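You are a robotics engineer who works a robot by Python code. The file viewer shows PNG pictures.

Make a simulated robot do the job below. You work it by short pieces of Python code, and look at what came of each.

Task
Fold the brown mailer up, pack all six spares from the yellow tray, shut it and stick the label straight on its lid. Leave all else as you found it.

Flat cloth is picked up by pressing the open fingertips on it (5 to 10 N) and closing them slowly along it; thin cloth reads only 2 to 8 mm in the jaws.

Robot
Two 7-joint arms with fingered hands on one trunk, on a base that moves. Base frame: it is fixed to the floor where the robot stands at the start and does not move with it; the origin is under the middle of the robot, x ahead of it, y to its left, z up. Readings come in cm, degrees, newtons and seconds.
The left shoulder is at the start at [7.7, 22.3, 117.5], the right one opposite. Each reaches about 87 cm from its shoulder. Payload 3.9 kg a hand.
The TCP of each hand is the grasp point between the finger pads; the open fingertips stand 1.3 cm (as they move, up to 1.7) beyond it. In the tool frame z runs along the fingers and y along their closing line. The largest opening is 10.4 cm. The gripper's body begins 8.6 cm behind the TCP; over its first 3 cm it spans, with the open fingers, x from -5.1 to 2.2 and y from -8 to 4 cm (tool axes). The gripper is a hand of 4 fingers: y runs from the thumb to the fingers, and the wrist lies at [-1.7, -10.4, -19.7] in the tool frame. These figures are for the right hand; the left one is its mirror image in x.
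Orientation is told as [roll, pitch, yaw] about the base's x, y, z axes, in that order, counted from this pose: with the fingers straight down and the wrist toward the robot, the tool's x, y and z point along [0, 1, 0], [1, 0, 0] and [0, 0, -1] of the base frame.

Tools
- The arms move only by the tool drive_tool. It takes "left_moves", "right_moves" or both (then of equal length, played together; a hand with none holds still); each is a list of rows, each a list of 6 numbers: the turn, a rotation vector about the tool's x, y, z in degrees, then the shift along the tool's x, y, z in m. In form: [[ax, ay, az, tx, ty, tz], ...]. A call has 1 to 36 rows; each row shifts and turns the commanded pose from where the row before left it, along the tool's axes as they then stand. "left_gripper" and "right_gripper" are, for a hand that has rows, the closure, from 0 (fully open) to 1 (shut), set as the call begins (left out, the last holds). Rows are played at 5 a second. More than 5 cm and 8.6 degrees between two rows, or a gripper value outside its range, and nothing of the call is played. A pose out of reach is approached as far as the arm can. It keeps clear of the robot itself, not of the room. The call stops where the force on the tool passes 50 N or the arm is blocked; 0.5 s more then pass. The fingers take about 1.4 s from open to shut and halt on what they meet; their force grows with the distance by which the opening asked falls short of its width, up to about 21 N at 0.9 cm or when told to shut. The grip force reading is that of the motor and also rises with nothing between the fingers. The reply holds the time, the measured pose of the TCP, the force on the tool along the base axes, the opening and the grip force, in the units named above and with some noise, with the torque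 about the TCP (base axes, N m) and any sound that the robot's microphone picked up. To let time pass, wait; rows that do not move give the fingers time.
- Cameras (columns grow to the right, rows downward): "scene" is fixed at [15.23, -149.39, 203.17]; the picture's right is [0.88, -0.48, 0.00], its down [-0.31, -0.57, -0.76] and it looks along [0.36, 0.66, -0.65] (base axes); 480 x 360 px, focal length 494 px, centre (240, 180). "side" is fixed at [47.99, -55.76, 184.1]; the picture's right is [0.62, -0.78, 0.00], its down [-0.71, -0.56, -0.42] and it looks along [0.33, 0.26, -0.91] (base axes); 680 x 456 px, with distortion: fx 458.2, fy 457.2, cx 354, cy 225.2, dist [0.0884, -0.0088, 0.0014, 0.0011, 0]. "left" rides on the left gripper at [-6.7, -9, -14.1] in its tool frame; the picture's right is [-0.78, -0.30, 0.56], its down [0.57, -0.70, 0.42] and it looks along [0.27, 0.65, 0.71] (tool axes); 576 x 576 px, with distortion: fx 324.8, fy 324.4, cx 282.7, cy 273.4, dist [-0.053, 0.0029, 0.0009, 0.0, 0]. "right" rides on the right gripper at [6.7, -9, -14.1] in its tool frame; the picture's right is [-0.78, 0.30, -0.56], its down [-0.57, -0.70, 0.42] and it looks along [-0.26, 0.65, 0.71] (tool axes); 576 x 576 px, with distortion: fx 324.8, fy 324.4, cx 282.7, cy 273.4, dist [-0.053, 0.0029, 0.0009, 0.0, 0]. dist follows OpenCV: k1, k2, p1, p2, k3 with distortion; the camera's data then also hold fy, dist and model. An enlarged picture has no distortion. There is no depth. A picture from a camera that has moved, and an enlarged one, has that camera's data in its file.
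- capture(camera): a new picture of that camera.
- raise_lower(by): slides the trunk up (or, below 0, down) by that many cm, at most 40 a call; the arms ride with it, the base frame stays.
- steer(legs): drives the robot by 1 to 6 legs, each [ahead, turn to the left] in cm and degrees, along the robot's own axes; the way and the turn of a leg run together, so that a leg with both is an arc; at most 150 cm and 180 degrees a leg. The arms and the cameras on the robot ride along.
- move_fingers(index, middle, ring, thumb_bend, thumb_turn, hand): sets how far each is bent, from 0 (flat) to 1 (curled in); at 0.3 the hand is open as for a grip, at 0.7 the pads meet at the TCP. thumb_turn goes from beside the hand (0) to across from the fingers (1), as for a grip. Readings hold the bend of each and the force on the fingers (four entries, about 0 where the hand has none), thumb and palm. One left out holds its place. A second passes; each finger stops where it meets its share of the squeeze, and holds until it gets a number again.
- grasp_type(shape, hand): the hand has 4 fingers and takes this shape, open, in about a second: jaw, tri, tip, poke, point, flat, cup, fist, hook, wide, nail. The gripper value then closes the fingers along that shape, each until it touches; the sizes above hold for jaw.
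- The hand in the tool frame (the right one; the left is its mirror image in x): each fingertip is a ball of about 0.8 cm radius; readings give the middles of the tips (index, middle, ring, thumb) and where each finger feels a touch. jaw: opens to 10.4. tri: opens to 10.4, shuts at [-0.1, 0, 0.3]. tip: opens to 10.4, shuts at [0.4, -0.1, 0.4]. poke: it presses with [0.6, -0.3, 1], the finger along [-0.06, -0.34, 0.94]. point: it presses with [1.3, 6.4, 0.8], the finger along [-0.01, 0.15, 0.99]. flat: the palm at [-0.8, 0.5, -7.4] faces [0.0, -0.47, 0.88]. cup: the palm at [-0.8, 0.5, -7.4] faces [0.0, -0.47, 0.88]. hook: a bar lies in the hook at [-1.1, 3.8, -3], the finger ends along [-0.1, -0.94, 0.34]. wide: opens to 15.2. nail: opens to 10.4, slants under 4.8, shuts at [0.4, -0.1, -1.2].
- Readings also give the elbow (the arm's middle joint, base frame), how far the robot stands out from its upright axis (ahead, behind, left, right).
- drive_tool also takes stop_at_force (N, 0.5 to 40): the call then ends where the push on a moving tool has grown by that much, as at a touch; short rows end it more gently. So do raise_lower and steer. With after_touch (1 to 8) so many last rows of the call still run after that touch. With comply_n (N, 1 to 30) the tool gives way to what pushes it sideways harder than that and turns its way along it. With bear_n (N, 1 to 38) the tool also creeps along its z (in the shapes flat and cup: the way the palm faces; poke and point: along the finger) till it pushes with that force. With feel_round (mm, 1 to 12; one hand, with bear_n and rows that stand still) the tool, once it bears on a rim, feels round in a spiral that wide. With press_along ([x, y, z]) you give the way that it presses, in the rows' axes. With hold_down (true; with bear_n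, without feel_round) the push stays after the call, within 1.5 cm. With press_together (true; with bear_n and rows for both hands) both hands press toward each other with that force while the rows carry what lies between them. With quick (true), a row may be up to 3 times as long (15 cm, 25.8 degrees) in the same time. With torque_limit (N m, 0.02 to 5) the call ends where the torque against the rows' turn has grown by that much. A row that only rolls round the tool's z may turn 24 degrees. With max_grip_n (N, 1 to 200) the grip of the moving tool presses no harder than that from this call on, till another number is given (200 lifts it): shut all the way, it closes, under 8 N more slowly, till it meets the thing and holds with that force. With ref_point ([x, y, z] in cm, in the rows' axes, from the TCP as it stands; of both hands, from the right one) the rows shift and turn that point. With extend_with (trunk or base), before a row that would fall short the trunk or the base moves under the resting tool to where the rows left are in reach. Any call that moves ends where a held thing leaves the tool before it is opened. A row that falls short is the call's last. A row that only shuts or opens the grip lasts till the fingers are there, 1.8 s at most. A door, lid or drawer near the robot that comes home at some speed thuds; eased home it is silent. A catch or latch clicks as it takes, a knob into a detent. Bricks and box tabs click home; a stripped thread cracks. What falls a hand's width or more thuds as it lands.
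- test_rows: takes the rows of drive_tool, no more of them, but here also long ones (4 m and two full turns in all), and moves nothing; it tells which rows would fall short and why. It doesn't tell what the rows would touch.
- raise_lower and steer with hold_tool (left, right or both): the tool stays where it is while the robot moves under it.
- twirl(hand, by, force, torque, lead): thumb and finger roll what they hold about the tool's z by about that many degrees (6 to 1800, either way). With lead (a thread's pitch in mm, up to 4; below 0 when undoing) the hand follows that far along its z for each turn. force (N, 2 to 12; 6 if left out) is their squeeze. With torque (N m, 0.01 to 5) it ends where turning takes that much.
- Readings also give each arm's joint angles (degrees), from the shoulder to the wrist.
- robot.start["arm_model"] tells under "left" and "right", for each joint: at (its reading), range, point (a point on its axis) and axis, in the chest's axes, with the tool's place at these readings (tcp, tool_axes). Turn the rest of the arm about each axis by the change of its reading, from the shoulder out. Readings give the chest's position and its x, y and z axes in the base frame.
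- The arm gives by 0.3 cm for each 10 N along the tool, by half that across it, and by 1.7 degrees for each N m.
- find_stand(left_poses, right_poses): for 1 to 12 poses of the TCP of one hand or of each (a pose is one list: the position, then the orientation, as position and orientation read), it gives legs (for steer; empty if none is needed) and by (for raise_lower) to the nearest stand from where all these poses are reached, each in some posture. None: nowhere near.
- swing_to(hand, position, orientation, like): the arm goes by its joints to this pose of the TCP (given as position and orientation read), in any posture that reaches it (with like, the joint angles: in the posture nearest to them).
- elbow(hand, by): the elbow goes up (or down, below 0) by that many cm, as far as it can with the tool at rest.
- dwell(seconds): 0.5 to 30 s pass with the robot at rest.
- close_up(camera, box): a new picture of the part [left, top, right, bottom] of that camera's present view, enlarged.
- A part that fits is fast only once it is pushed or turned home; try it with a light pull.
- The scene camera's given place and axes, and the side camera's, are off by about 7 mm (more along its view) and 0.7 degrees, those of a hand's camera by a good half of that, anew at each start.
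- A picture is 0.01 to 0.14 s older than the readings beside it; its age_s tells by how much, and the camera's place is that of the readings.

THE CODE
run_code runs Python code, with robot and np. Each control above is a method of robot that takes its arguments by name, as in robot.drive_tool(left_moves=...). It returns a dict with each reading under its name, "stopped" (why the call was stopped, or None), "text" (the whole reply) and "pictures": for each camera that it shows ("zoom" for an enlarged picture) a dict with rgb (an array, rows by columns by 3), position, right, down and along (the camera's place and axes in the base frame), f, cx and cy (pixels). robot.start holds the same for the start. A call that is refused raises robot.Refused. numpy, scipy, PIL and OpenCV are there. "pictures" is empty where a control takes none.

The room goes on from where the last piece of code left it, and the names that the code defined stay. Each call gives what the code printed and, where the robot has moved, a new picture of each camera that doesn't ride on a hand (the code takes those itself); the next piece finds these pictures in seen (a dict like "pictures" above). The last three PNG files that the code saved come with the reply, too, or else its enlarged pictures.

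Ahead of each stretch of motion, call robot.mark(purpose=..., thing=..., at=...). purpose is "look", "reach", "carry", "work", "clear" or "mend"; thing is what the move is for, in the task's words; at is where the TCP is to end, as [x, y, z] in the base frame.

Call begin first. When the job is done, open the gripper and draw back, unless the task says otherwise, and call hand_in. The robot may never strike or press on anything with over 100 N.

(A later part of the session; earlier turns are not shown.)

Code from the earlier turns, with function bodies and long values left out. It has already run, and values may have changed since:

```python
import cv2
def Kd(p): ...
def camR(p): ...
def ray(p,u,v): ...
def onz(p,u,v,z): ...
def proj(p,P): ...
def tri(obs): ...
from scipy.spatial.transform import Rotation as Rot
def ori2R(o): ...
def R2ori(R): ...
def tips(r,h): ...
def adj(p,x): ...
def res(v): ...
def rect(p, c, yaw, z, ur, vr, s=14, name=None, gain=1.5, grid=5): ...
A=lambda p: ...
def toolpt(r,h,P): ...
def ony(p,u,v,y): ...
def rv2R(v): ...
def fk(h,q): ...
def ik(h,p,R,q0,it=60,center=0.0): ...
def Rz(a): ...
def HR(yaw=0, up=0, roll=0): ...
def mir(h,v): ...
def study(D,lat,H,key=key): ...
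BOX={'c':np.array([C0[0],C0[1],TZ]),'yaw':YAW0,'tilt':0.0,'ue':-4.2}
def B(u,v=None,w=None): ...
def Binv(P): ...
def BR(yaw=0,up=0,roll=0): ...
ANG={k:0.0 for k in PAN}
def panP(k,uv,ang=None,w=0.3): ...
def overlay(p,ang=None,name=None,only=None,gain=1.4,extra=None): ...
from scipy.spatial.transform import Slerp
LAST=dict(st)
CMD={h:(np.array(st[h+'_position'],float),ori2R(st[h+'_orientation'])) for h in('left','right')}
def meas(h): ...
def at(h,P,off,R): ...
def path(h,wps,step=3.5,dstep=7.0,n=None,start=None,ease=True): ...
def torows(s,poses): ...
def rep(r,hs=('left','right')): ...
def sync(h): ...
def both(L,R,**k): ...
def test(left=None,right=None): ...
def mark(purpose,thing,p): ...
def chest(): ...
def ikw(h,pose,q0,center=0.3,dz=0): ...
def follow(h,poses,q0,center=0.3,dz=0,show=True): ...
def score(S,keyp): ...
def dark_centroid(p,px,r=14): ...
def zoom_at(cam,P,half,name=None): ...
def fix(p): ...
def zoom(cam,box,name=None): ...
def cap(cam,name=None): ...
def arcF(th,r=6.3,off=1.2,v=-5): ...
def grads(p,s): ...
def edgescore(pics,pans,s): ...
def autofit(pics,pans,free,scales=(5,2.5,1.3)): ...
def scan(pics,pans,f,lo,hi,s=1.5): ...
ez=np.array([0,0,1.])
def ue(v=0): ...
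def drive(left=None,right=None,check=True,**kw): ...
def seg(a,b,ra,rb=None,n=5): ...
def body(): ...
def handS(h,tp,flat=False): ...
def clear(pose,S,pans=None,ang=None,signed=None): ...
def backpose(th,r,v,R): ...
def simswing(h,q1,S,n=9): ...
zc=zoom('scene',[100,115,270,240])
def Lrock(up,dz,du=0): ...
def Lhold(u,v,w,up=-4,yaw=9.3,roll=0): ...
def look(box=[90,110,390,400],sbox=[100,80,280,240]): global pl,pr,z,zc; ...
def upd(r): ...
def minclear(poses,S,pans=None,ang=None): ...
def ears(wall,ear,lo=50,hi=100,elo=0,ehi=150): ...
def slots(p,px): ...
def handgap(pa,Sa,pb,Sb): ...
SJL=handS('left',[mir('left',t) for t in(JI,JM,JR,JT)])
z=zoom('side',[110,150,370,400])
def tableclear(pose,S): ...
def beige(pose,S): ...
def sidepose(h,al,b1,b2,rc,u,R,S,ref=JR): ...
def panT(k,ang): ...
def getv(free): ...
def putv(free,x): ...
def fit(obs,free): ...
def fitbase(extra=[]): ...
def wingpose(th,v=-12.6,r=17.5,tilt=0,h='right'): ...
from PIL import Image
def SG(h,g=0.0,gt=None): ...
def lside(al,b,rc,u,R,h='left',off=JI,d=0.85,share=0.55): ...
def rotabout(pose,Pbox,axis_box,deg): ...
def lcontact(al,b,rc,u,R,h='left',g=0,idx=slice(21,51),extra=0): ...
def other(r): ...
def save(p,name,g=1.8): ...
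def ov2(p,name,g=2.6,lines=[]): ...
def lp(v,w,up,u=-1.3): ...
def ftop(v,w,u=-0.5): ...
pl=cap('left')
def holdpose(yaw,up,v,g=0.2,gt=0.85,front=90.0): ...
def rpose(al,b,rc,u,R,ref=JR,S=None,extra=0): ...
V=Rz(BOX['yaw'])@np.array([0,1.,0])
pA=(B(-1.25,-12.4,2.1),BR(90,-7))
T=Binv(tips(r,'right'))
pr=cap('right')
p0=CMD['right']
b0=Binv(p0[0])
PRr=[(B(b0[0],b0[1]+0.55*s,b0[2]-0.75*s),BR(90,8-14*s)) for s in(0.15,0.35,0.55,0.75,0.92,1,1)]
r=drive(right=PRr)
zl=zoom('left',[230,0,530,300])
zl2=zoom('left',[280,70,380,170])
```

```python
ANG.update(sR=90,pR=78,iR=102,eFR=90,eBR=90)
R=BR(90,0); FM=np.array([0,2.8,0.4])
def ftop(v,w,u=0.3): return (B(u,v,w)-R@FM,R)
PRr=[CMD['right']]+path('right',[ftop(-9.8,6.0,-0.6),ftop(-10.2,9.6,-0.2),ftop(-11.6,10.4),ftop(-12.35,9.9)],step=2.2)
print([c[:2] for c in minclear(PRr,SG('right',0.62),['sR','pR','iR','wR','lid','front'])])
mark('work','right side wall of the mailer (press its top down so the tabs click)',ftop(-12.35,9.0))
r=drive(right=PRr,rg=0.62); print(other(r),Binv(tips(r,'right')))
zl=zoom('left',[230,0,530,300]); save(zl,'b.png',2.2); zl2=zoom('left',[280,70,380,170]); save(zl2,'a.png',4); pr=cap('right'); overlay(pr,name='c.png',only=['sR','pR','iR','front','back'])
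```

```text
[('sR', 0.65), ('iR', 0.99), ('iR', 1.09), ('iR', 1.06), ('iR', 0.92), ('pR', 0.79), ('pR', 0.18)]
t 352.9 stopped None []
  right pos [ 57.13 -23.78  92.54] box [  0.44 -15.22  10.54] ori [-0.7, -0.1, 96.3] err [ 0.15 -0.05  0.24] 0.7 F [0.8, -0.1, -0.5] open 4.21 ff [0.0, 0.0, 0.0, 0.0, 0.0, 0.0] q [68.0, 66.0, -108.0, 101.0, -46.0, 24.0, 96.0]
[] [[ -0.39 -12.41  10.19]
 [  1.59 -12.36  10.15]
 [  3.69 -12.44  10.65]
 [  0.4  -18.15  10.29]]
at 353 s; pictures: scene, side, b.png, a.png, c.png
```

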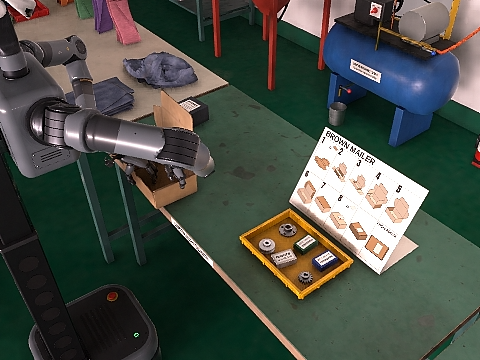

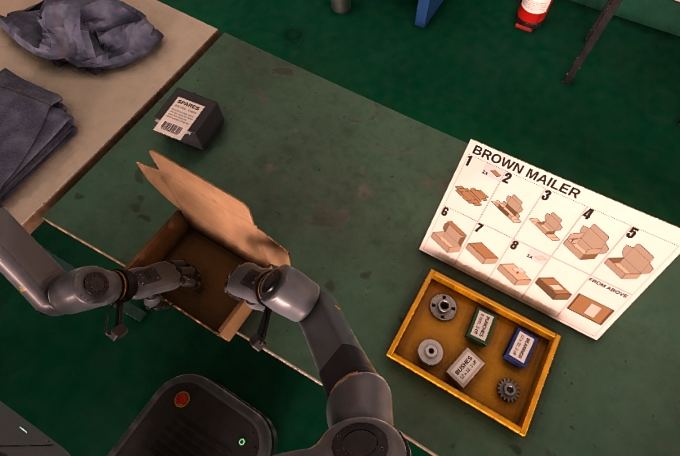

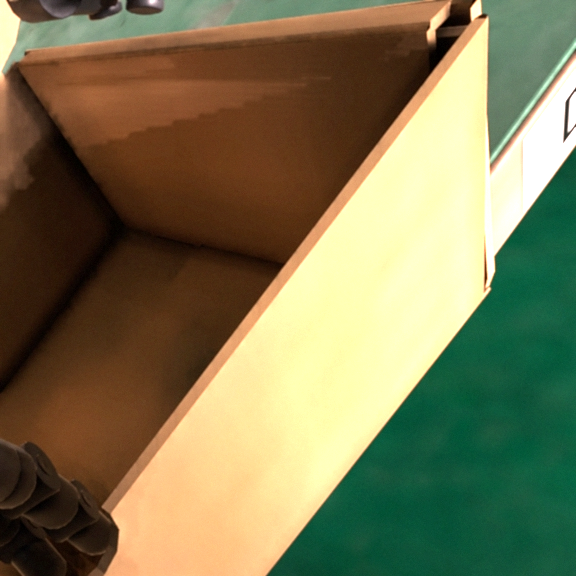

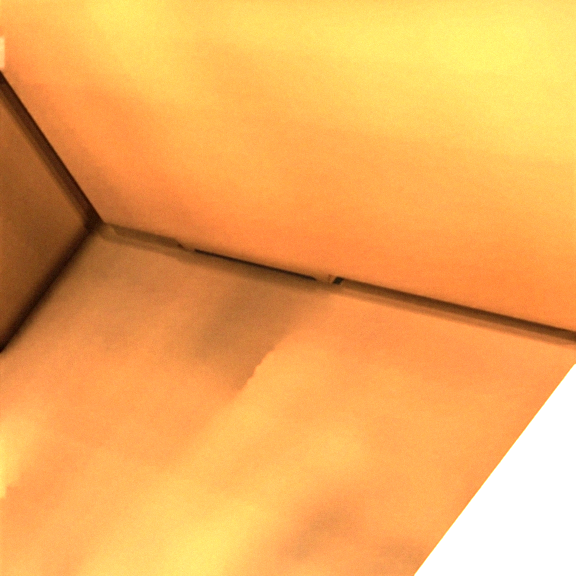

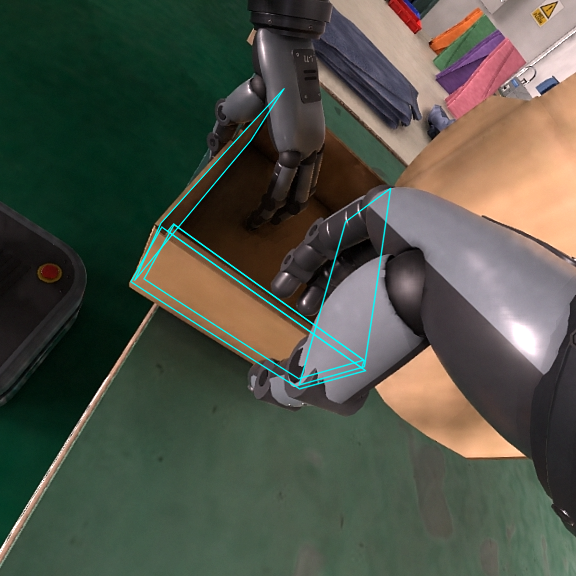

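```python
PRr=[ftop(-12.45,w) for w in(9.4,9.1,8.8,8.5,8.2,7.9,7.6,7.3)]
r=drive(right=PRr,stop_at_force=20); print(Binv(tips(r,'right')),r.get('right_touch'),other(r))
zl=zoom('left',[230,0,530,300]); save(zl,'b.png',2.2); zl2=zoom('left',[280,70,380,170]); save(zl2,'a.png',4)
```

```text
t 355.0 stopped stopped in row 8 (right hand): the force on the tool changed by as much as was asked; the commanded pose now lies on the row's line, as far along as the tool got ['heard: click, click']
  right pos [ 57.3  -23.49  91.31] box [  0.65 -14.95   9.31] ori [-0.4, -1.3, 96.4] err [0. 0. 0.] 0.0 F [0.6, -0.3, -0.3] open 3.96 ff [0.0, 0.3, 0.1, 0.1, 0.0, 0.0] q [64.0, 64.0, -106.0, 99.0, -44.0, 24.0, 93.0]
[[ -0.23 -12.03   8.84]
 [  1.79 -12.09   8.97]
 [  3.89 -12.17   9.47]
 [  0.63 -17.8    8.97]] [None, [-1.08, 2.44, 1.18], None, None] ['heard: click, click', "stopped in row 8 (right hand): the force on the tool changed by as much as was asked; the commanded pose now lies on the row's line, as far along as the tool got"]
at 355 s; pictures: scene, side, b.png, a.png
```

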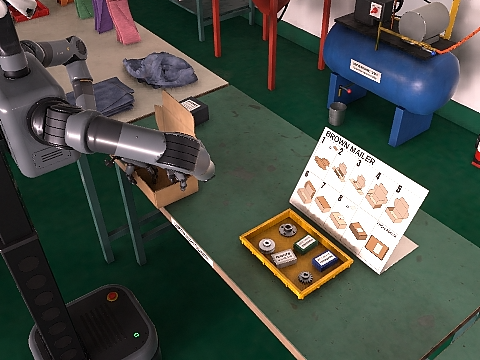

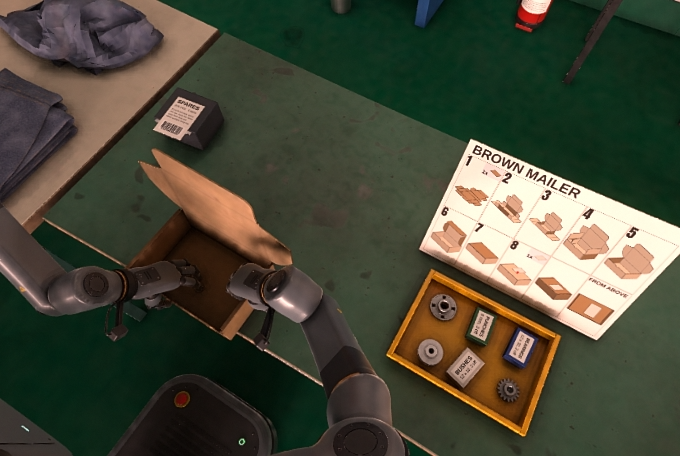

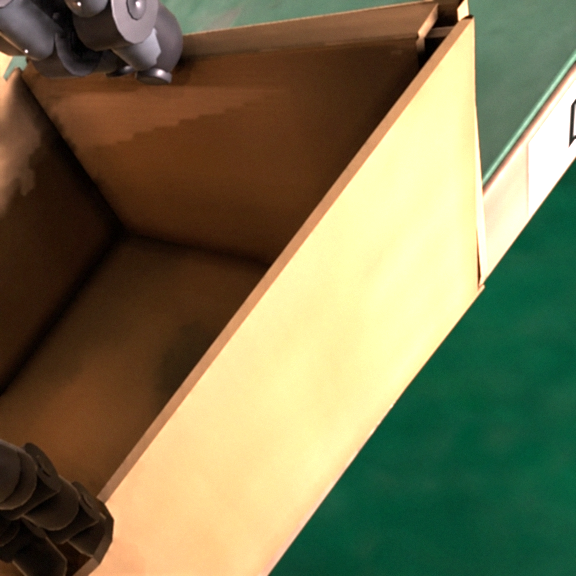

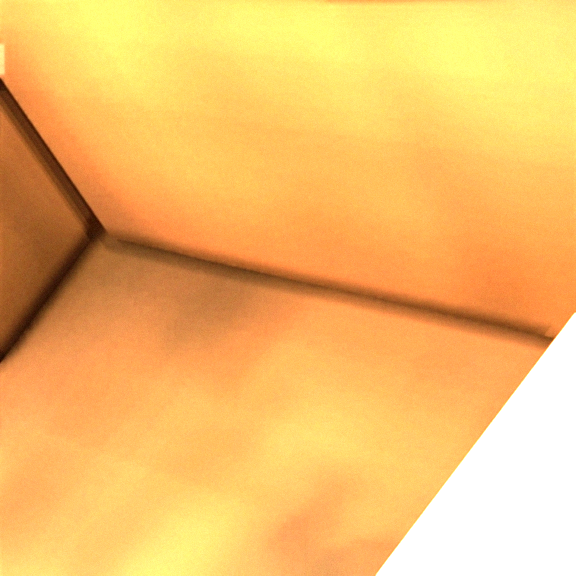

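```python
ANG.update(sR=90,pR=90,iR=90,sL=90,pL=90,iL=90,eFL=90,eBL=90,eFR=90,eBR=90)
zt1=zoom_at('side',np.array([80,-64,84.]),75); zt2=zoom_at('scene',np.array([80,-64,84.]),52)
save(zt1,'a.png',1.3); save(zt2,'b.png',1.3)
```

```text
at 355 s; pictures: a.png, b.png
```

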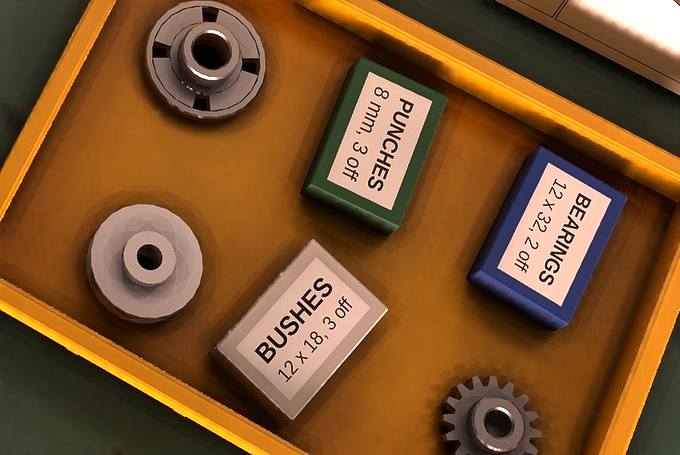

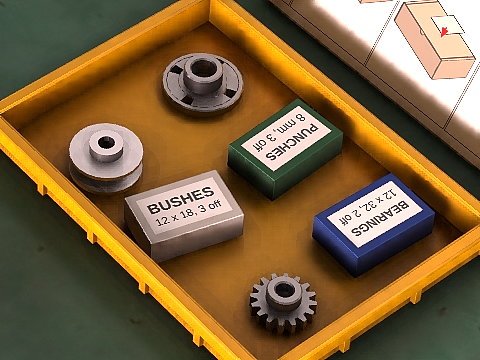

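```python
OBS={'green':[((361,57),(298,98)),((447,97),(344,133)),((397,225),(275,181)),((304,186),(228,145))],
     'blue':[((541,146),(391,173)),((627,197),(435,212)),((565,322),(358,257)),((471,272),(314,216))],
     'grey':[((313,239),(213,170)),((388,310),(244,213)),((292,419),(152,240)),((213,348),(124,198))]}
SP={}
for k,o in OBS.items():
    T=[tri([(zt1,*a),(zt2,*b)]) for a,b in o]; C=np.array([t[0] for t in T]); c=C.mean(0)
    L=(C[0]+C[1]-C[2]-C[3])/2; Wd=(C[0]+C[3]-C[1]-C[2])/2
    yaw=(np.degrees(np.arctan2(L[1],L[0]))*2+np.degrees(np.arctan2(Wd[1],Wd[0]))-90)/3
    SP[k]=dict(c=c,L=np.linalg.norm(L[:2]),W=np.linalg.norm(Wd[:2]),yaw=yaw); print(k,c,'L %.2f W %.2f yaw %.1f'%(SP[k]['L'],SP[k]['W'],yaw),C[:,2],[t[1][0] for t in T])
for k,a,b in[('flange',(211,52),(203,68)),('pulley',(149,258),(106,141)),('gear',(498,425),(284,289))]:
    t=tri([(zt1,*a),(zt2,*b)]); SP[k]=dict(c=t[0]); print(k,t)
s1=zoom_at('scene',np.array([78,-56,84.]),20); s2=zoom_at('scene',np.array([77,-74,84.]),14); s3=zoom_at('side',np.array([77,-74,84.]),22)
save(s1,'a.png',1.5); save(s2,'b.png',1.5); save(s3,'c.png',1.5)
```

```text
green [ 84.4  -63.01  84.75] L 6.83 W 4.44 yaw 11.6 [84.89 84.78 84.65 84.66] [0.04, 0.06, 0.05, 0.13]
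blue [ 85.71 -71.64  84.81] L 6.82 W 4.44 yaw 5.1 [84.87 84.98 84.78 84.61] [0.01, 0.05, 0.06, 0.18]
grey [ 74.81 -64.82  84.92] L 6.82 W 4.45 yaw -7.1 [84.82 85.03 85.15 84.68] [0.06, 0.07, 0.09, 0.1]
flange (array([ 82.97, -54.45,  84.88]), [0.04, 0.04])
pulley (array([ 72.96, -57.59,  85.36]), [0.06, 0.06])
gear (array([ 76.8 , -74.01,  84.76]), [0.07, 0.07])
at 355 s; pictures: a.png, b.png, c.png
```

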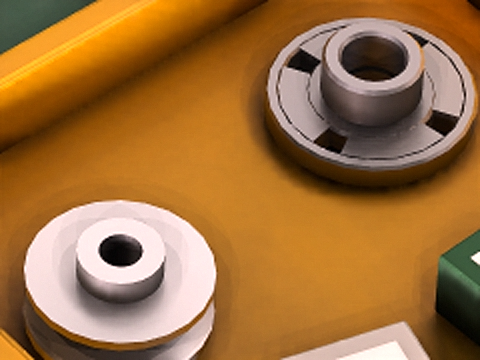

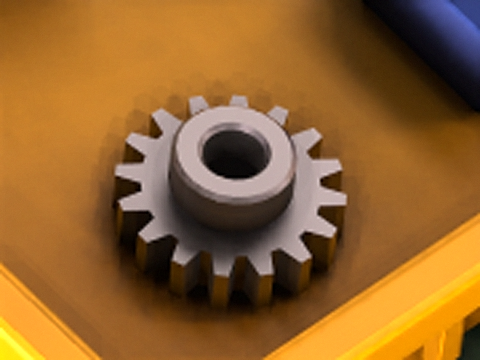

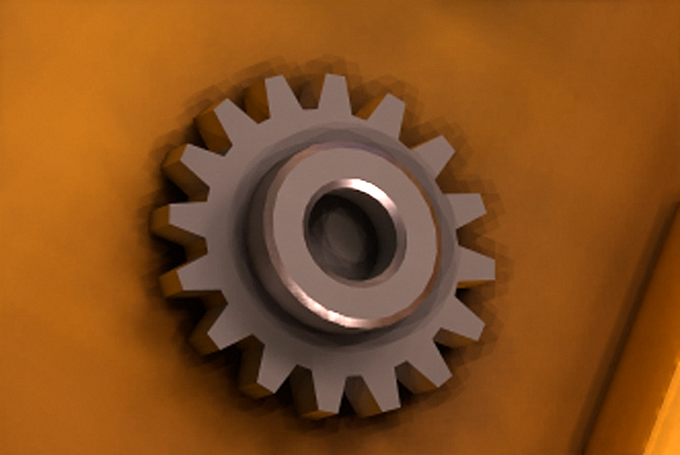

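```python
ps=cap('side'); pc=cap('scene')
print('base led',tri([(ps,242,441),(pc,136,335)]),'estop',tri([(ps,181,399),(pc,112,296)]),'leg foot',onz(ps,138,318,0))
zz=zoom('scene',[0,150,280,360]); save(zz,'a.png',2.0)
```

```text
base led (array([ 29.72, -28.57,  25.12]), [0.01, 0.01]) estop (array([26.68, -5.2 , 25.54]), [0.16, 0.16]) leg foot [33.   38.53  0.  ]
at 355 s; pictures: a.png
```

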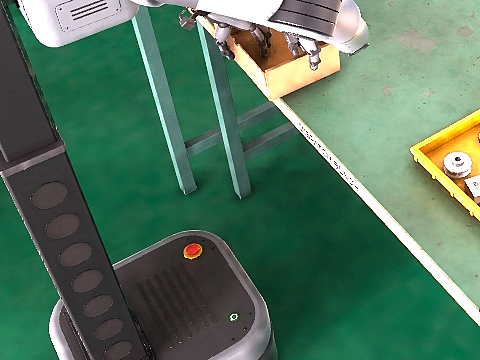

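```python
HD=np.array([np.cos(np.radians(7.2)),np.sin(np.radians(7.2)),0])
def ikh(h,pose,q0,ahead,zc,center=0.3): return ikw(h,(pose[0]-HD*ahead,pose[1]),q0,center,zc-LAST['chest position'][2])
def cgrip(k,z=83.85):
    R=HR(SP[k]['yaw']-90,0); c=SP[k]['c'].copy(); c[2]=z; return (c+R[:,0]*1.0,R)
def rgrip(k,yaw,z): c=SP[k]['c'].copy(); c[2]=z; return (c,HR(yaw,0))
G={k:cgrip(k) for k in('green','blue','grey')}; G['flange']=rgrip('flange',-30,84.7); G['pulley']=rgrip('pulley',-30,83.9); G['gear']=rgrip('gear',-30,83.7)
PLc=[(B(5.5,v,1.8),BR(0,0)) for v in(8,1,-6)]
for ahead in(6,):
  for zc_ in(108,114,120):
    print('ahead',ahead,'z',zc_)
    for k,p in list(G.items())+list(zip('ABC',PLc)):
        q,e,m=ikh('right',p,np.array([45,40,-50,70,0,-20,20.]) if k in G else np.array([50,50,-70,110,0,-50,60.]),ahead,zc_)
        print('  ',k,q.round(0),'err %.1f margin %.0f'%(e,m))
```

```text
ahead 6 z 108
   green [ 41.  15.  24.  71. -35. -97.  59.] err 0.0 margin 18
   blue [ 43.  32.  16.  55. -19. -94.  68.] err 0.0 margin 21
   grey [ 45.  -2.  49.  84. -64. -95.  56.] err 0.0 margin 20
   flange [ 16.  55.  -9. 107.  28. -88.  57.] err 0.0 margin 27
   pulley [ -9.  57.   7. 126.  29. -87.  57.] err 0.0 margin 18
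   gear [-16.  82.   8.  99.  55. -58.  50.] err 0.0 margin 45
   A [ 85.  24. -88. 121.  47. -95. 117.] err 0.0 margin 20
   B [ 76.  36. -85. 132.  39. -97. 112.] err 0.0 margin 12
   C [ 60.  48. -77. 141.  30. -99. 101.] err 0.0 margin 3
ahead 6 z 114
   green [ 34.  19.  16.  69. -26. -94.  68.] err 0.0 margin 21
   blue [ 39.  32.  12.  51. -16. -88.  74.] err 0.0 margin 27
   grey [ 36.  -0.  42.  82. -56. -94.  64.] err 0.0 margin 21
   flange [ 12.  49. -10. 103.  21. -82.  57.] err 0.0 margin 33
   pulley [-12.  55.   1. 122.  23. -78.  60.] err 0.0 margin 22
   gear [-12.  76.   1.  96.  47. -54.  51.] err 0.0 margin 48
   A [  63.   18.  -84.  114.   26. -100.  106.] err 0.0 margin 15
   B [  54.   30.  -81.  125.   19. -101.  100.] err 0.0 margin 14
   C [  36.   38.  -71.  133.    9. -100.   86.] err 0.0 margin 11
ahead 6 z 120
   green [ 30.  21.  10.  64. -20. -88.  75.] err 0.0 margin 27
   blue [ 39.  29.  13.  43. -19. -79.  77.] err 0.0 margin 36
   grey [ 27.   3.  33.  78. -46. -93.  73.] err 0.0 margin 22
   flange [ 10.  44. -12.  98.  15. -75.  57.] err 0.0 margin 40
   pulley [-12.  50.  -4. 115.  16. -72.  60.] err 0.0 margin 29
   gear [ -8.  69.  -5.  90.  40. -50.  50.] err 0.0 margin 54
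   A [ 40.  11. -78. 104.   3. -98.  90.] err 0.0 margin 17
   B [ 36.  24. -77. 116.   2. -96.  88.] err 0.0 margin 19
   C [ 27.  35. -71. 126.  -1. -92.  82.] err 0.0 margin 18
at 355 s; pictures: none, as the robot has not moved
```

```python
CARD=[tri([(ps,*a),(pc,*b)]) for a,b in[((420,249),(290,203)),((598,339),(380,273)),((472,140),(326,128))]]; print(CARD)
c0,c1,c2=[c[0] for c in CARD]; cn=np.cross(c1-c0,c2-c0); cn/=np.linalg.norm(cn); cn*=np.sign(-cn[0]); print(cn)
def cardgap(p,S): Q=p[0]+S[:,:3]@p[1].T; return round(float(((Q-c0)@cn-S[:,3]).min()),1)
TR=np.array([(66.6,-50.8),(88.2,-47.6),(92.8,-76.8),(71.3,-80.2)])
def traygap(p,S):
    Q=p[0]+S[:,:3]@p[1].T; d=np.array([abs(cv2.pointPolygonTest((TR*100).astype(np.float32),(float(q[0]*100),float(q[1]*100)),True))/100 for q in Q])
    return round(float((np.hypot(np.clip(d-0.7,0,None),np.clip(Q[:,2]-85.1,0,None))-S[:,3]).min()),1)
def itemgap(p,S,k):
    Q=p[0]+S[:,:3]@p[1].T; s=SP[k]
    if 'L' in s:
        L=(Q-s['c'])@Rz(s['yaw']); d=np.linalg.norm(np.clip(np.c_[abs(L[:,0])-3.41,abs(L[:,1])-2.23,Q[:,2]-84.8],0,None),axis=1)
    else:
        r=np.linalg.norm((Q-s['c'])[:,:2],axis=1); d=np.min([np.hypot(np.clip(r-a,0,None),np.clip(Q[:,2]-b,0,None)) for a,b in PROF[k]],axis=0)
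    return round(float((d-S[:,3]).min()),1)
PROF={'flange':[(2.85,83.35),(1.4,84.9)],'pulley':[(2.65,84.4),(1.2,85.3)],'gear':[(2.3,83.65),(1.2,84.75)]}
S=SG('right',0.42)
for k in('green','blue','grey'):
    p=G[k]; print(k,p[0],'card',cardgap(p,S),'tray',traygap(p,S),{j:itemgap(p,S,j) for j in SP})
```

```text
[(array([ 91.88, -42.24,  81.83]), [0.06, 0.06]), (array([ 97.92, -83.49,  83.3 ]), [0.03, 0.03]), (array([106.04, -40.1 , 108.44]), [0.13, 0.13])]
[-0.87 -0.11  0.47]
green [ 85.38 -62.81  83.85] card 6.8 tray 2.3 {'green': 0.7, 'blue': 1.3, 'grey': 4.1, 'flange': 1.1, 'pulley': 8.2, 'gear': 5.9}
blue [ 86.71 -71.56  83.85] card 6.9 tray 0.3 {'green': 1.7, 'blue': 0.7, 'grey': 7.5, 'flange': 9.9, 'pulley': 13.2, 'gear': 4.0}
grey [ 75.8  -64.94  83.85] card 14.7 tray 1.0 {'green': 3.3, 'blue': 4.9, 'grey': 0.7, 'flange': 5.7, 'pulley': 1.2, 'gear': 2.1}
at 355 s; pictures: none, as the robot has not moved
```

```python
U=Rz(BOX['yaw'])@np.array([1.,0,0]); V=Rz(BOX['yaw'])@np.array([0,1.,0])
Rg=HR(SP['grey']['yaw']+90,0); G['grey']=(np.r_[SP['grey']['c'][:2],83.85],Rg)
S=SG('right',0.46); print('grey',traygap(G['grey'],S),{j:itemgap(G['grey'],S,j) for j in SP})
for zc_ in(121,124):
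    for k in('grey','green','blue'): print(zc_,k,[np.round(x).tolist() for x in ikh('right',G[k],np.array([45,40,-50,70,0,-20,20. if k!='grey' else -60]),6,zc_)])
DZ=13.0
hov=(G['grey'][0]+ez*(8+DZ)-HD*6,Rg)
RL=CMD['left'][1]; print(Binv(CMD['left'][0]),R2ori(RL))
wl=wingpose(89,v=24,h='left'); park=(wl[0]+U*6-HD*6+ez*DZ,wl[1]); print('park',park[0],R2ori(park[1]))
SLp=Slerp([0,1],Rot.from_matrix([RL,park[1]]))
PL1=path('left',[(B(-7.3,2.4,2.7),RL),(B(-7.9,-0.5,2.9),RL)],n=4)
PL2=path('left',[(B(-1.2,-0.5,2.9),RL)],n=6,start=PL1[-1])
PL3=path('left',[(B(-1.7,-0.3,6.5),RL),(B(-1.5,2.0,13),RL),(B(2,14,23),SLp(0.5).as_matrix()),park],start=PL2[-1],step=3.8,dstep=7.8)
PRr=path('right',[(B(0.5,-15.5,12.5),CMD['right'][1]),(B(2,-30,20),HR(90,0)),hov],step=3.8)
print(len(PL1),len(PL2),len(PL3),len(PRr))
test(left=PL1+PL2+PL3,right=PRr+[PRr[-1]]*(len(PL1+PL2+PL3)-len(PRr)))
SL75=SG('left',0.75)
print([c[:2] for c in minclear(PL1,SL75,['front','base','iL','iR'])])
c_=BOX['c'].copy(); BOX['c']=c_+U*6; print([c[:2] for c in minclear(PL3,SL75)],[beige(p,SJL) for p in PL3[-3:]]); 
p=(park[0]+HD*6-ez*DZ,park[1]); print(minclear([p],SJL),beige(p,SJL),ikh('left',p,np.array([14,50,-58,92,23,30,108.]),6,121)); BOX['c']=c_
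print([c[:2] for c in minclear(PRr[:8],SG('right',0.5))])
```

```text
grey 3.1 {'green': 1.2, 'blue': 6.9, 'grey': 0.5, 'flange': 4.7, 'pulley': 0.2, 'gear': 2.9}
121 grey [[38.0, 78.0, -53.0, 58.0, 132.0, -76.0, -101.0], 0.0, 32.0]
121 green [[30.0, 20.0, 10.0, 63.0, -21.0, -87.0, 76.0], 0.0, 28.0]
121 blue [[39.0, 29.0, 13.0, 41.0, -19.0, -78.0, 78.0], 0.0, 37.0]
124 grey [[38.0, 74.0, -54.0, 53.0, 131.0, -75.0, -103.0], 0.0, 33.0]
124 green [[30.0, 19.0, 10.0, 59.0, -22.0, -82.0, 78.0], 0.0, 33.0]
124 blue [[41.0, 28.0, 13.0, 34.0, -20.0, -73.0, 81.0], 0.0, 32.0]
[-6.83  2.67  1.1 ] [  0.5   5.  -13.2]
park [ 60.99  16.07 112.79] [-90.     1.     6.53]
4 6 16 14
every row is in reach
left fingertips at the last pose, as now bent (base frame): [[65.4, 16.1, 114.7], [65.6, 16.2, 112.5], [65.3, 16.5, 110.2], [58.4, 15.7, 114.0]]
right fingertips at the last pose, as now bent (base frame): [[68.2, -62.6, 104.4], [70.2, -62.9, 104.5], [72.3, -63.2, 104.9], [68.4, -68.5, 104.6]]
[('front', -0.93), ('front', -0.34), ('front', -0.02), ('front', 0.13)]
[('front', -0.05), ('front', -0.04), ('front', 2.91), ('front', 5.19), ('front', 7.06), ('pL', 7.97), ('pL', 8.68), ('wL', 8.65), ('wL', 8.11), ('wL', 7.79), ('wL', 7.75), ('wL', 7.86), ('wL', 7.8), ('wL', 7.77), ('wL', 8.03), ('wL', 8.33)] [21.8, 20.2, 19.5]
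[('wL', 6.38, 30, 11.0)] 7.1 (array([  9.63,  84.84, -49.76,  97.5 ,  27.76,  50.73, 127.09]), np.float64(2.341337632492763e-05), np.float64(44.91156029892112))
[('pR', 1.55), ('wR', 4.19), ('wR', 4.05), ('wR', 3.74), ('wR', 5.31), ('wR', 8.21), ('wR', 11.39), ('wR', 14.56)]
at 355 s; pictures: scene, side
```

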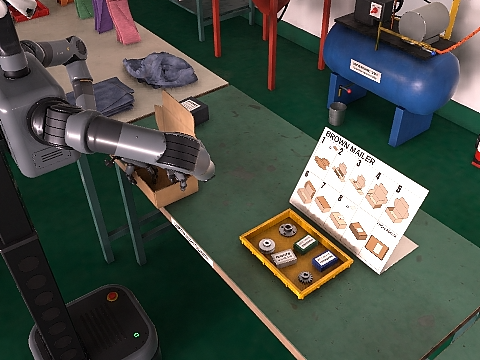

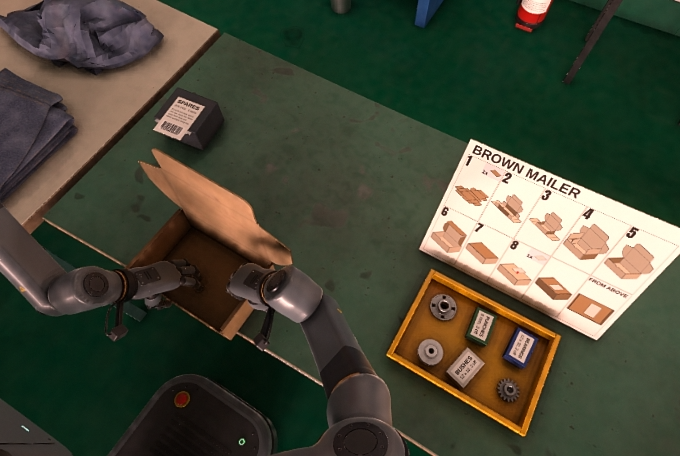

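```python
print(LAST['left_fingertips'])
PL1=path('left',[(B(-7.2,2.4,2.7),RL),(B(-7.5,-0.7,2.9),RL)],n=4)
PL2=path('left',[(B(-0.7,-0.7,2.9),RL)],n=7,start=PL1[-1])
PL3=path('left',[(B(-1.5,-0.6,5.5),RL),(B(-1.7,0.5,12.5),RL)],start=PL2[-1],n=4)
PRr=path('right',[(B(0.5,-15.5,12.5),CMD['right'][1]),(B(2,-30,20),HR(90,0)),hov],n=15)
mark('carry','mailer (slide it back fully onto the bench)',PL2[-1])
r=drive(left=PL1+PL2+PL3,right=PRr,rg=0.46); print(other(r))
BOX['c']=BOX['c']+U*6
ALL=['base','front','back','lid','flap','wL','wR','sL','sR','pL','pR']
look([110,70,410,360],[110,70,290,230]); autofit([z,zc,pl],ALL,['x','y','yaw','front','back','lid'],scales=(7,3,1.4)); overlay(z,name='a.png',only=ALL); overlay(pl,name='b.png',only=ALL); overlay(zc,name='c.png',only=ALL)
```

```text
[[-1.11, 4.81, 0.54], [1.08, 5.04, 0.38], [3.39, 4.78, 0.08], [-0.39, -2.2, 0.11]]
t 356.0 stopped stopped in row 3 (left hand): the held thing left the tool; the commanded pose is now the measured one []
  left pos [48.01 -6.86 84.66] box [-6.69  2.63  2.66] ori [0.6, 3.6, -13.4] err [0. 0. 0.] 0.0 F [-1.1, 0.1, -0.1] open 5.16 ff [0.0, 0.1, 0.0, 0.0, 0.6, 0.0] q [62.0, 51.0, -125.0, 120.0, -8.0, -57.0, 115.0]
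  right pos [ 57.49 -23.82  93.51] box [  0.8  -15.3   11.51] ori [-0.7, -1.4, 96.5] err [0. 0. 0.] 0.0 F [0.5, 0.3, -0.4] open 5.4 ff [0.1, 0.0, 0.0, 0.0, 0.1, 0.1] q [67.0, 67.0, -106.0, 102.0, -44.0, 25.0, 95.0]
['stopped in row 3 (left hand): the held thing left the tool; the commanded pose is now the measured one']
{'x': 55.9, 'y': -8.61, 'yaw': 5.54, 'front': 106.81, 'back': 88.4, 'lid': 15.71} 651.9
at 356 s; pictures: scene, side, a.png, b.png, c.png
```

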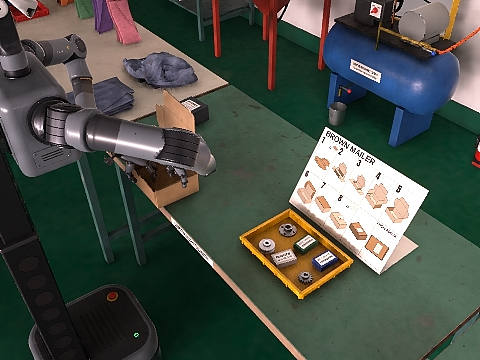

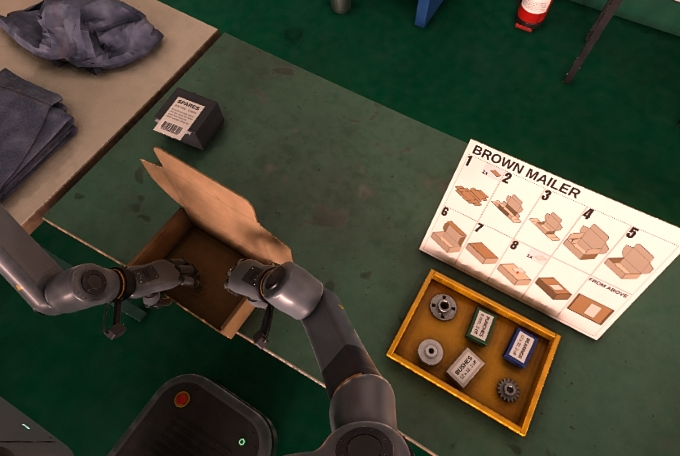

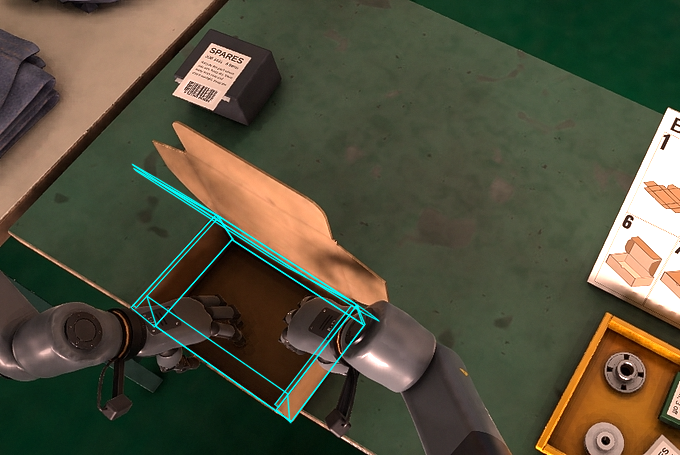

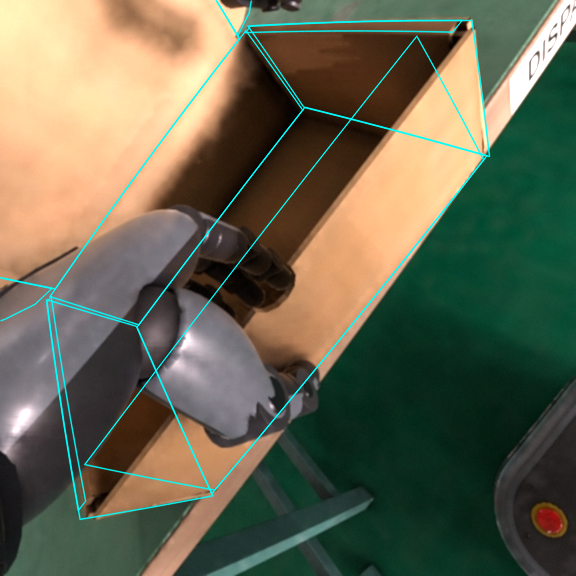

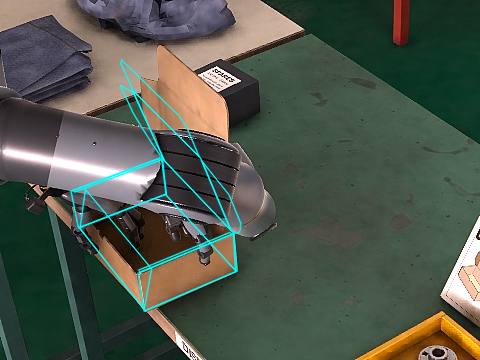

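```python
ANG.update(front=88,back=88.5,lid=-4); BOX['c']=np.array([55.8,-8.65,82.]); BOX['yaw']=5.7
autofit([z,zc,pl],ALL,['x','y','yaw','front','lid'],scales=(3,1.4)); print(LAST['left_fingertips'],Binv(tips(LAST,'left')))
RL=CMD['left'][1]; U=Rz(BOX['yaw'])@np.array([1.,0,0])
PL1=path('left',[(B(-8.1,-0.7,2.9),RL)],n=3)
PL2=path('left',[(B(-2.2,-0.7,2.9),RL)],n=6,start=PL1[-1])
PL3=path('left',[(B(-3.0,-0.6,5.5),RL),(B(-3.2,0.5,12.5),RL)],start=PL2[-1],n=4)
PRr=path('right',[(B(2,-30,20),HR(90,0)),hov],n=13)
r=drive(left=PL1+PL2+PL3,right=PRr); print(other(r),r['left_fingertips'])
if not r['stopped']: BOX['c']=BOX['c']+U*5.2
look([110,70,410,360],[110,70,290,230]); autofit([z,zc,pl],ALL,['x','y','yaw'],scales=(7,3,1.4)); autofit([z,zc,pl],ALL,['x','y','yaw','front','lid'],scales=(2.5,1.4)); overlay(z,name='a.png',only=ALL); overlay(pl,name='b.png',only=ALL); overlay(zc,name='c.png',only=ALL)
```

```text
{'x': 55.9, 'y': -8.63, 'yaw': 5.98, 'front': 86.86, 'lid': -2.14} 774.2
[[-1.11, 4.81, 0.54], [1.1, 4.93, 0.45], [3.39, 4.78, 0.08], [-0.4, -1.84, -0.06]] [[-3.54 -0.04  1.81]
 [-2.68  2.    1.91]
 [-2.04  4.2   2.32]
 [-9.53  2.81  2.83]]
t 359.7 stopped None []
  left pos [52.28 -8.55 94.49] box [-3.6   0.46 12.49] ori [0.7, 3.5, -13.2] err [-0.39 -0.08 -0.01] 0.2 F [0.0, 0.5, 0.0] open 5.16 ff [0.0, 0.0, 0.1, 0.0, 0.0, 0.1] q [76.0, 56.0, -120.0, 132.0, 9.0, -58.0, 108.0]
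  right pos [ 68.59 -65.44 104.9 ] box [  6.7  -57.82  22.9 ] ori [-0.2, 0.4, 82.7] err [-0.26  0.13  0.05] 0.5 F [0.3, -0.2, -0.2] open 5.41 ff [0.0, 0.0, 0.0, 0.0, 0.0, 0.0] q [62.0, 90.0, -103.0, 57.0, -18.0, 75.0, 59.0]
[] [[-1.11, 4.81, 0.54], [1.1, 4.93, 0.45], [3.39, 4.78, 0.08], [-0.4, -1.84, -0.06]]
{'x': 61.09, 'y': -8.0, 'yaw': 7.1} 814.9
{'x': 61.04, 'y': -7.99, 'yaw': 7.21, 'front': 87.45, 'lid': -2.81} 825.8
at 360 s; pictures: scene, side, a.png, b.png, c.png
```

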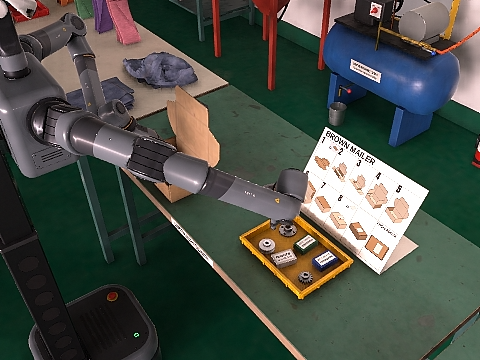

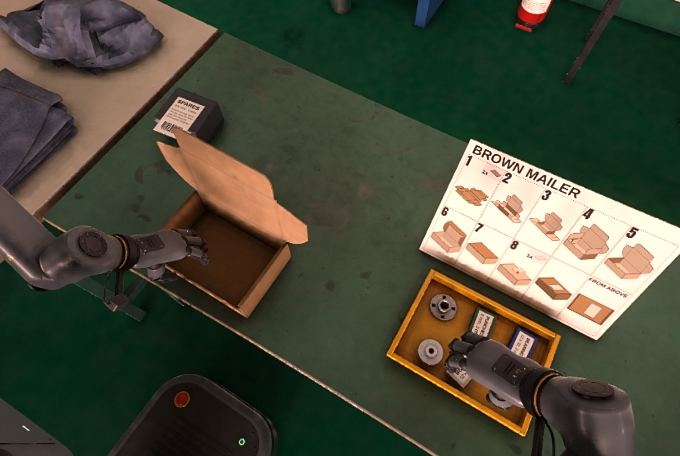

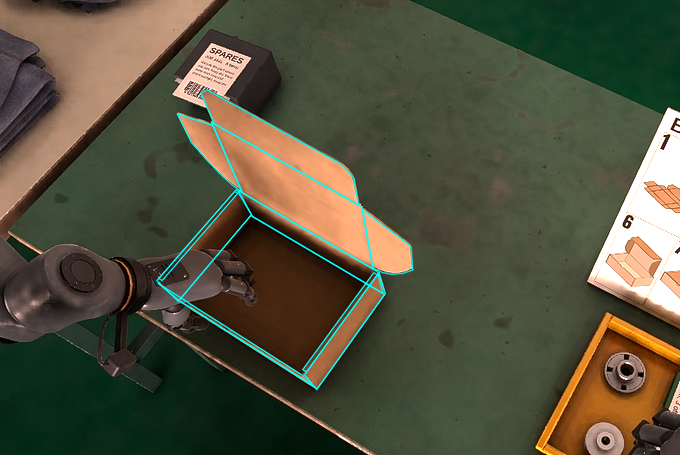

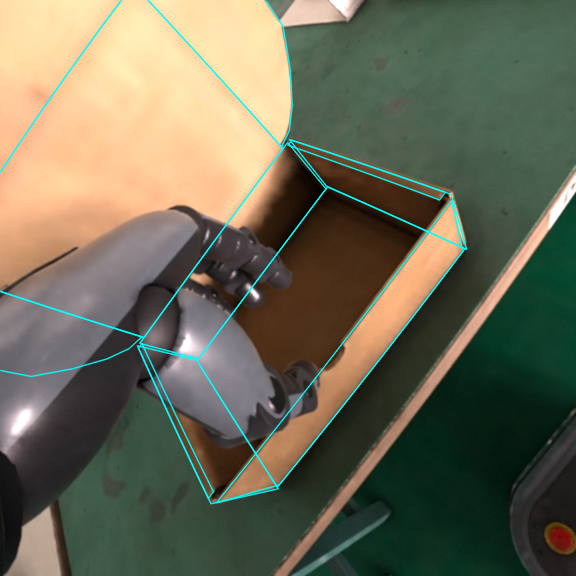

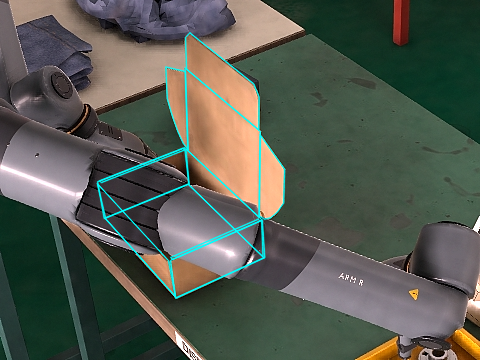

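```python
U=Rz(BOX['yaw'])@np.array([1.,0,0]); V=Rz(BOX['yaw'])@np.array([0,1.,0])
wl=wingpose(86.5,v=24,h='left'); park=(wl[0]-HD*6+ez*DZ,wl[1]); SLp=Slerp([0,1],Rot.from_matrix([CMD['left'][1],park[1]]))
PL=path('left',[(B(-5,11,21),SLp(0.45).as_matrix()),park],step=3.8,dstep=7.8)
print(len(PL),min(c[1] for c in minclear(PL,SJL)))
mark('clear','mailer (left hand waits beside the left lid wing)',wl)
r=drive(left=PL,lg=0.25)
mark('reach','grey carton of bushes in the yellow tray',G['grey'])
r=upd(robot.steer(legs=[[6,0]])); sync('left'); sync('right'); rep(r); print(r['robot x, y, heading'])
r=upd(robot.raise_lower(by=-DZ+0.3)); sync('left'); sync('right'); rep(r); print(r['chest position'])
pr=cap('right')
def itemlines(k):
    s=SP[k]
    if 'L' in s:
        return [s['c']*[1,1,0]+np.array([[a*3.41,b*2.23,84.8] for a,b in[(1,1),(1,-1),(-1,-1),(-1,1),(1,1)]])@Rz(s['yaw']).T]
    t=np.linspace(0,2*np.pi,25); return [np.c_[s['c'][0]+a*np.cos(t),s['c'][1]+a*np.sin(t),np.full(25,b)] for a,b in PROF[k]]
def ovi(p,name,keys=None,g=1.2):
    im=np.clip(p['rgb'].astype(float)*g,0,255).astype(np.uint8).copy()
    for k in(keys or SP):
        for L in itemlines(k):
            if ((L-p['position'])@np.array(p['along'])).min()>3: cv2.polylines(im,[(proj(p,L)*16).astype(np.int32)],False,(0,255,255),1,cv2.LINE_AA,4)
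    Image.fromarray(im).save(name)
ovi(pr,'a.png')
```

```text
14 3.79
t 363.1 stopped None []
  left pos [ 61.13  16.1  112.92] box [ 3.12 23.89 30.92] ori [-90.2, 3.4, 7.3] err [-0.44 -0.17  0.16] 0.2 F [-0.7, -0.2, 0.1] open 7.71 ff [0.0, 0.0, 0.0, 0.0, 0.0, 0.1] q [-1.0, 77.0, -33.0, 95.0, 13.0, 47.0, 139.0]
t 364.7 stopped None []
  left pos [ 67.55  16.83 112.75] box [ 9.58 23.81 30.75] ori [-90.2, 3.4, 7.4] err [0. 0. 0.] 0.0 F [0.4, -0.5, 0.6] open 7.71 ff [0.1, 0.1, 0.0, 0.0, 0.0, 0.0] q [-1.0, 77.0, -33.0, 95.0, 13.0, 47.0, 139.0]
  right pos [ 75.02 -64.38 104.81] box [  6.8  -57.7   22.81] ori [0.1, 0.4, 82.7] err [0. 0. 0.] 0.0 F [-0.8, -0.4, 0.4] open 5.41 ff [0.1, 0.0, 0.0, 0.0, 0.1, 0.1] q [62.0, 89.0, -103.0, 57.0, -18.0, 75.0, 59.0]
[19.55, -18.46, 7.1]
t 366.8 stopped None []
  left pos [ 67.13  16.9  100.27] box [ 9.17 23.93 18.27] ori [-90.1, 3.3, 7.4] err [0. 0. 0.] 0.0 F [0.1, -0.7, -0.1] open 7.71 ff [0.1, 0.0, 0.1, 0.1, 0.0, 0.1] q [-1.0, 77.0, -33.0, 95.0, 13.0, 47.0, 139.0]
  right pos [ 74.64 -64.59  92.42] box [  6.4  -57.86  10.42] ori [-0.2, 0.3, 82.8] err [0. 0. 0.] 0.0 F [0.6, 0.5, -0.9] open 5.41 ff [0.0, 0.0, 0.0, 0.0, 0.1, 0.1] q [62.0, 89.0, -103.0, 57.0, -18.0, 75.0, 59.0]
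[19.65, -18.13, 121.62]
at 367 s; pictures: scene, side, a.png
```

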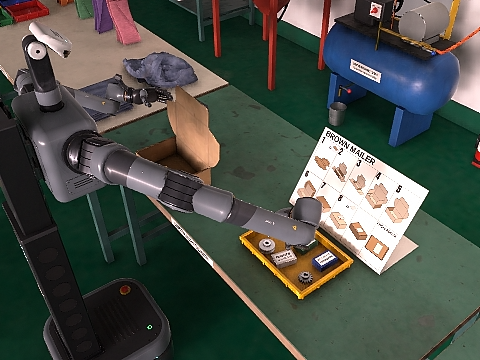

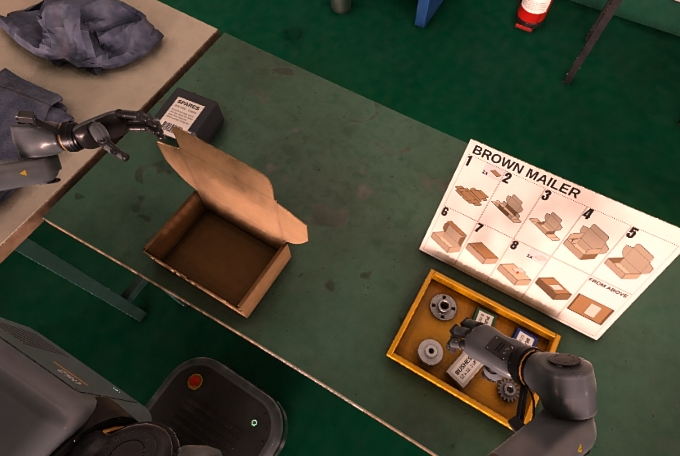

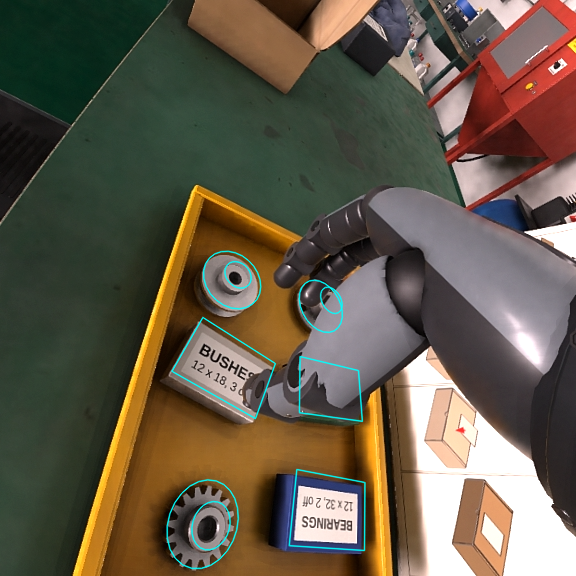

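```python
G['grey']=(np.array([74.75,-64.9,84.0]),Rg)
PICK=path('right',[(G['grey'][0]+ez*4,Rg),G['grey']],step=2.5)
def carry(g,place,start=None,via=None):
    Sl=Slerp([0,1],Rot.from_matrix([g[1],place[1]])); b=Binv(place[0])
    wps=[(g[0]+ez*5,g[1]),(g[0]*[1,1,0]+np.array([-4,7,95.5]),Sl(0.15).as_matrix()),(B(-2,-22,15),Sl(0.72).as_matrix()),(B(b[0]-0.3,b[1]-1.5,13),place[1]),(place[0]+ez*5,place[1]),(place[0]+ez*0.8,place[1])]
    return path('right',wps,step=4.2,dstep=7.8,start=start or g)
spotA=(B(-0.6,6.9,1.9),BR(0,0))
CP=carry(G['grey'],spotA); print(len(PICK),len(CP))
S=SG('right',0.55); print([c[:2] for c in minclear(CP,S,ALL+['iL','iR'])],min(handgap(p,S,meas('left'),SJL)[0] for p in CP))
test(right=PICK+CP);
```

```text
5 22
[('wR', 34.79), ('wR', 34.2), ('wR', 31.88), ('wR', 28.51), ('wR', 25.57), ('wR', 22.46), ('wR', 19.2), ('wR', 15.96), ('wR', 12.87), ('wR', 10.03), ('wR', 7.57), ('wR', 5.9), ('wR', 5.21), ('pR', 4.82), ('lid', 5.12), ('lid', 4.98), ('lid', 4.76), ('lid', 4.55), ('lid', 4.36), ('iL', 3.34), ('iL', 2.83), ('base', 0.97)] 13.7
right hand would fall short: row 19, 20, 21, 22, 23, 24, 25 (row 19: joint 4, 5, 7 at its end (1 is at the shoulder); short by 4.5 cm and 3.0 degrees; another posture of the arm reaches the last pose; with extend_with the robot looks for a place from which the rows are in reach)
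right fingertips at the last pose, as now bent (base frame): [[63.0, 0.2, 84.2], [63.3, -1.8, 84.2], [63.6, -4.0, 84.6], [55.9, -1.7, 84.3]]
at 367 s; pictures: scene, side
```

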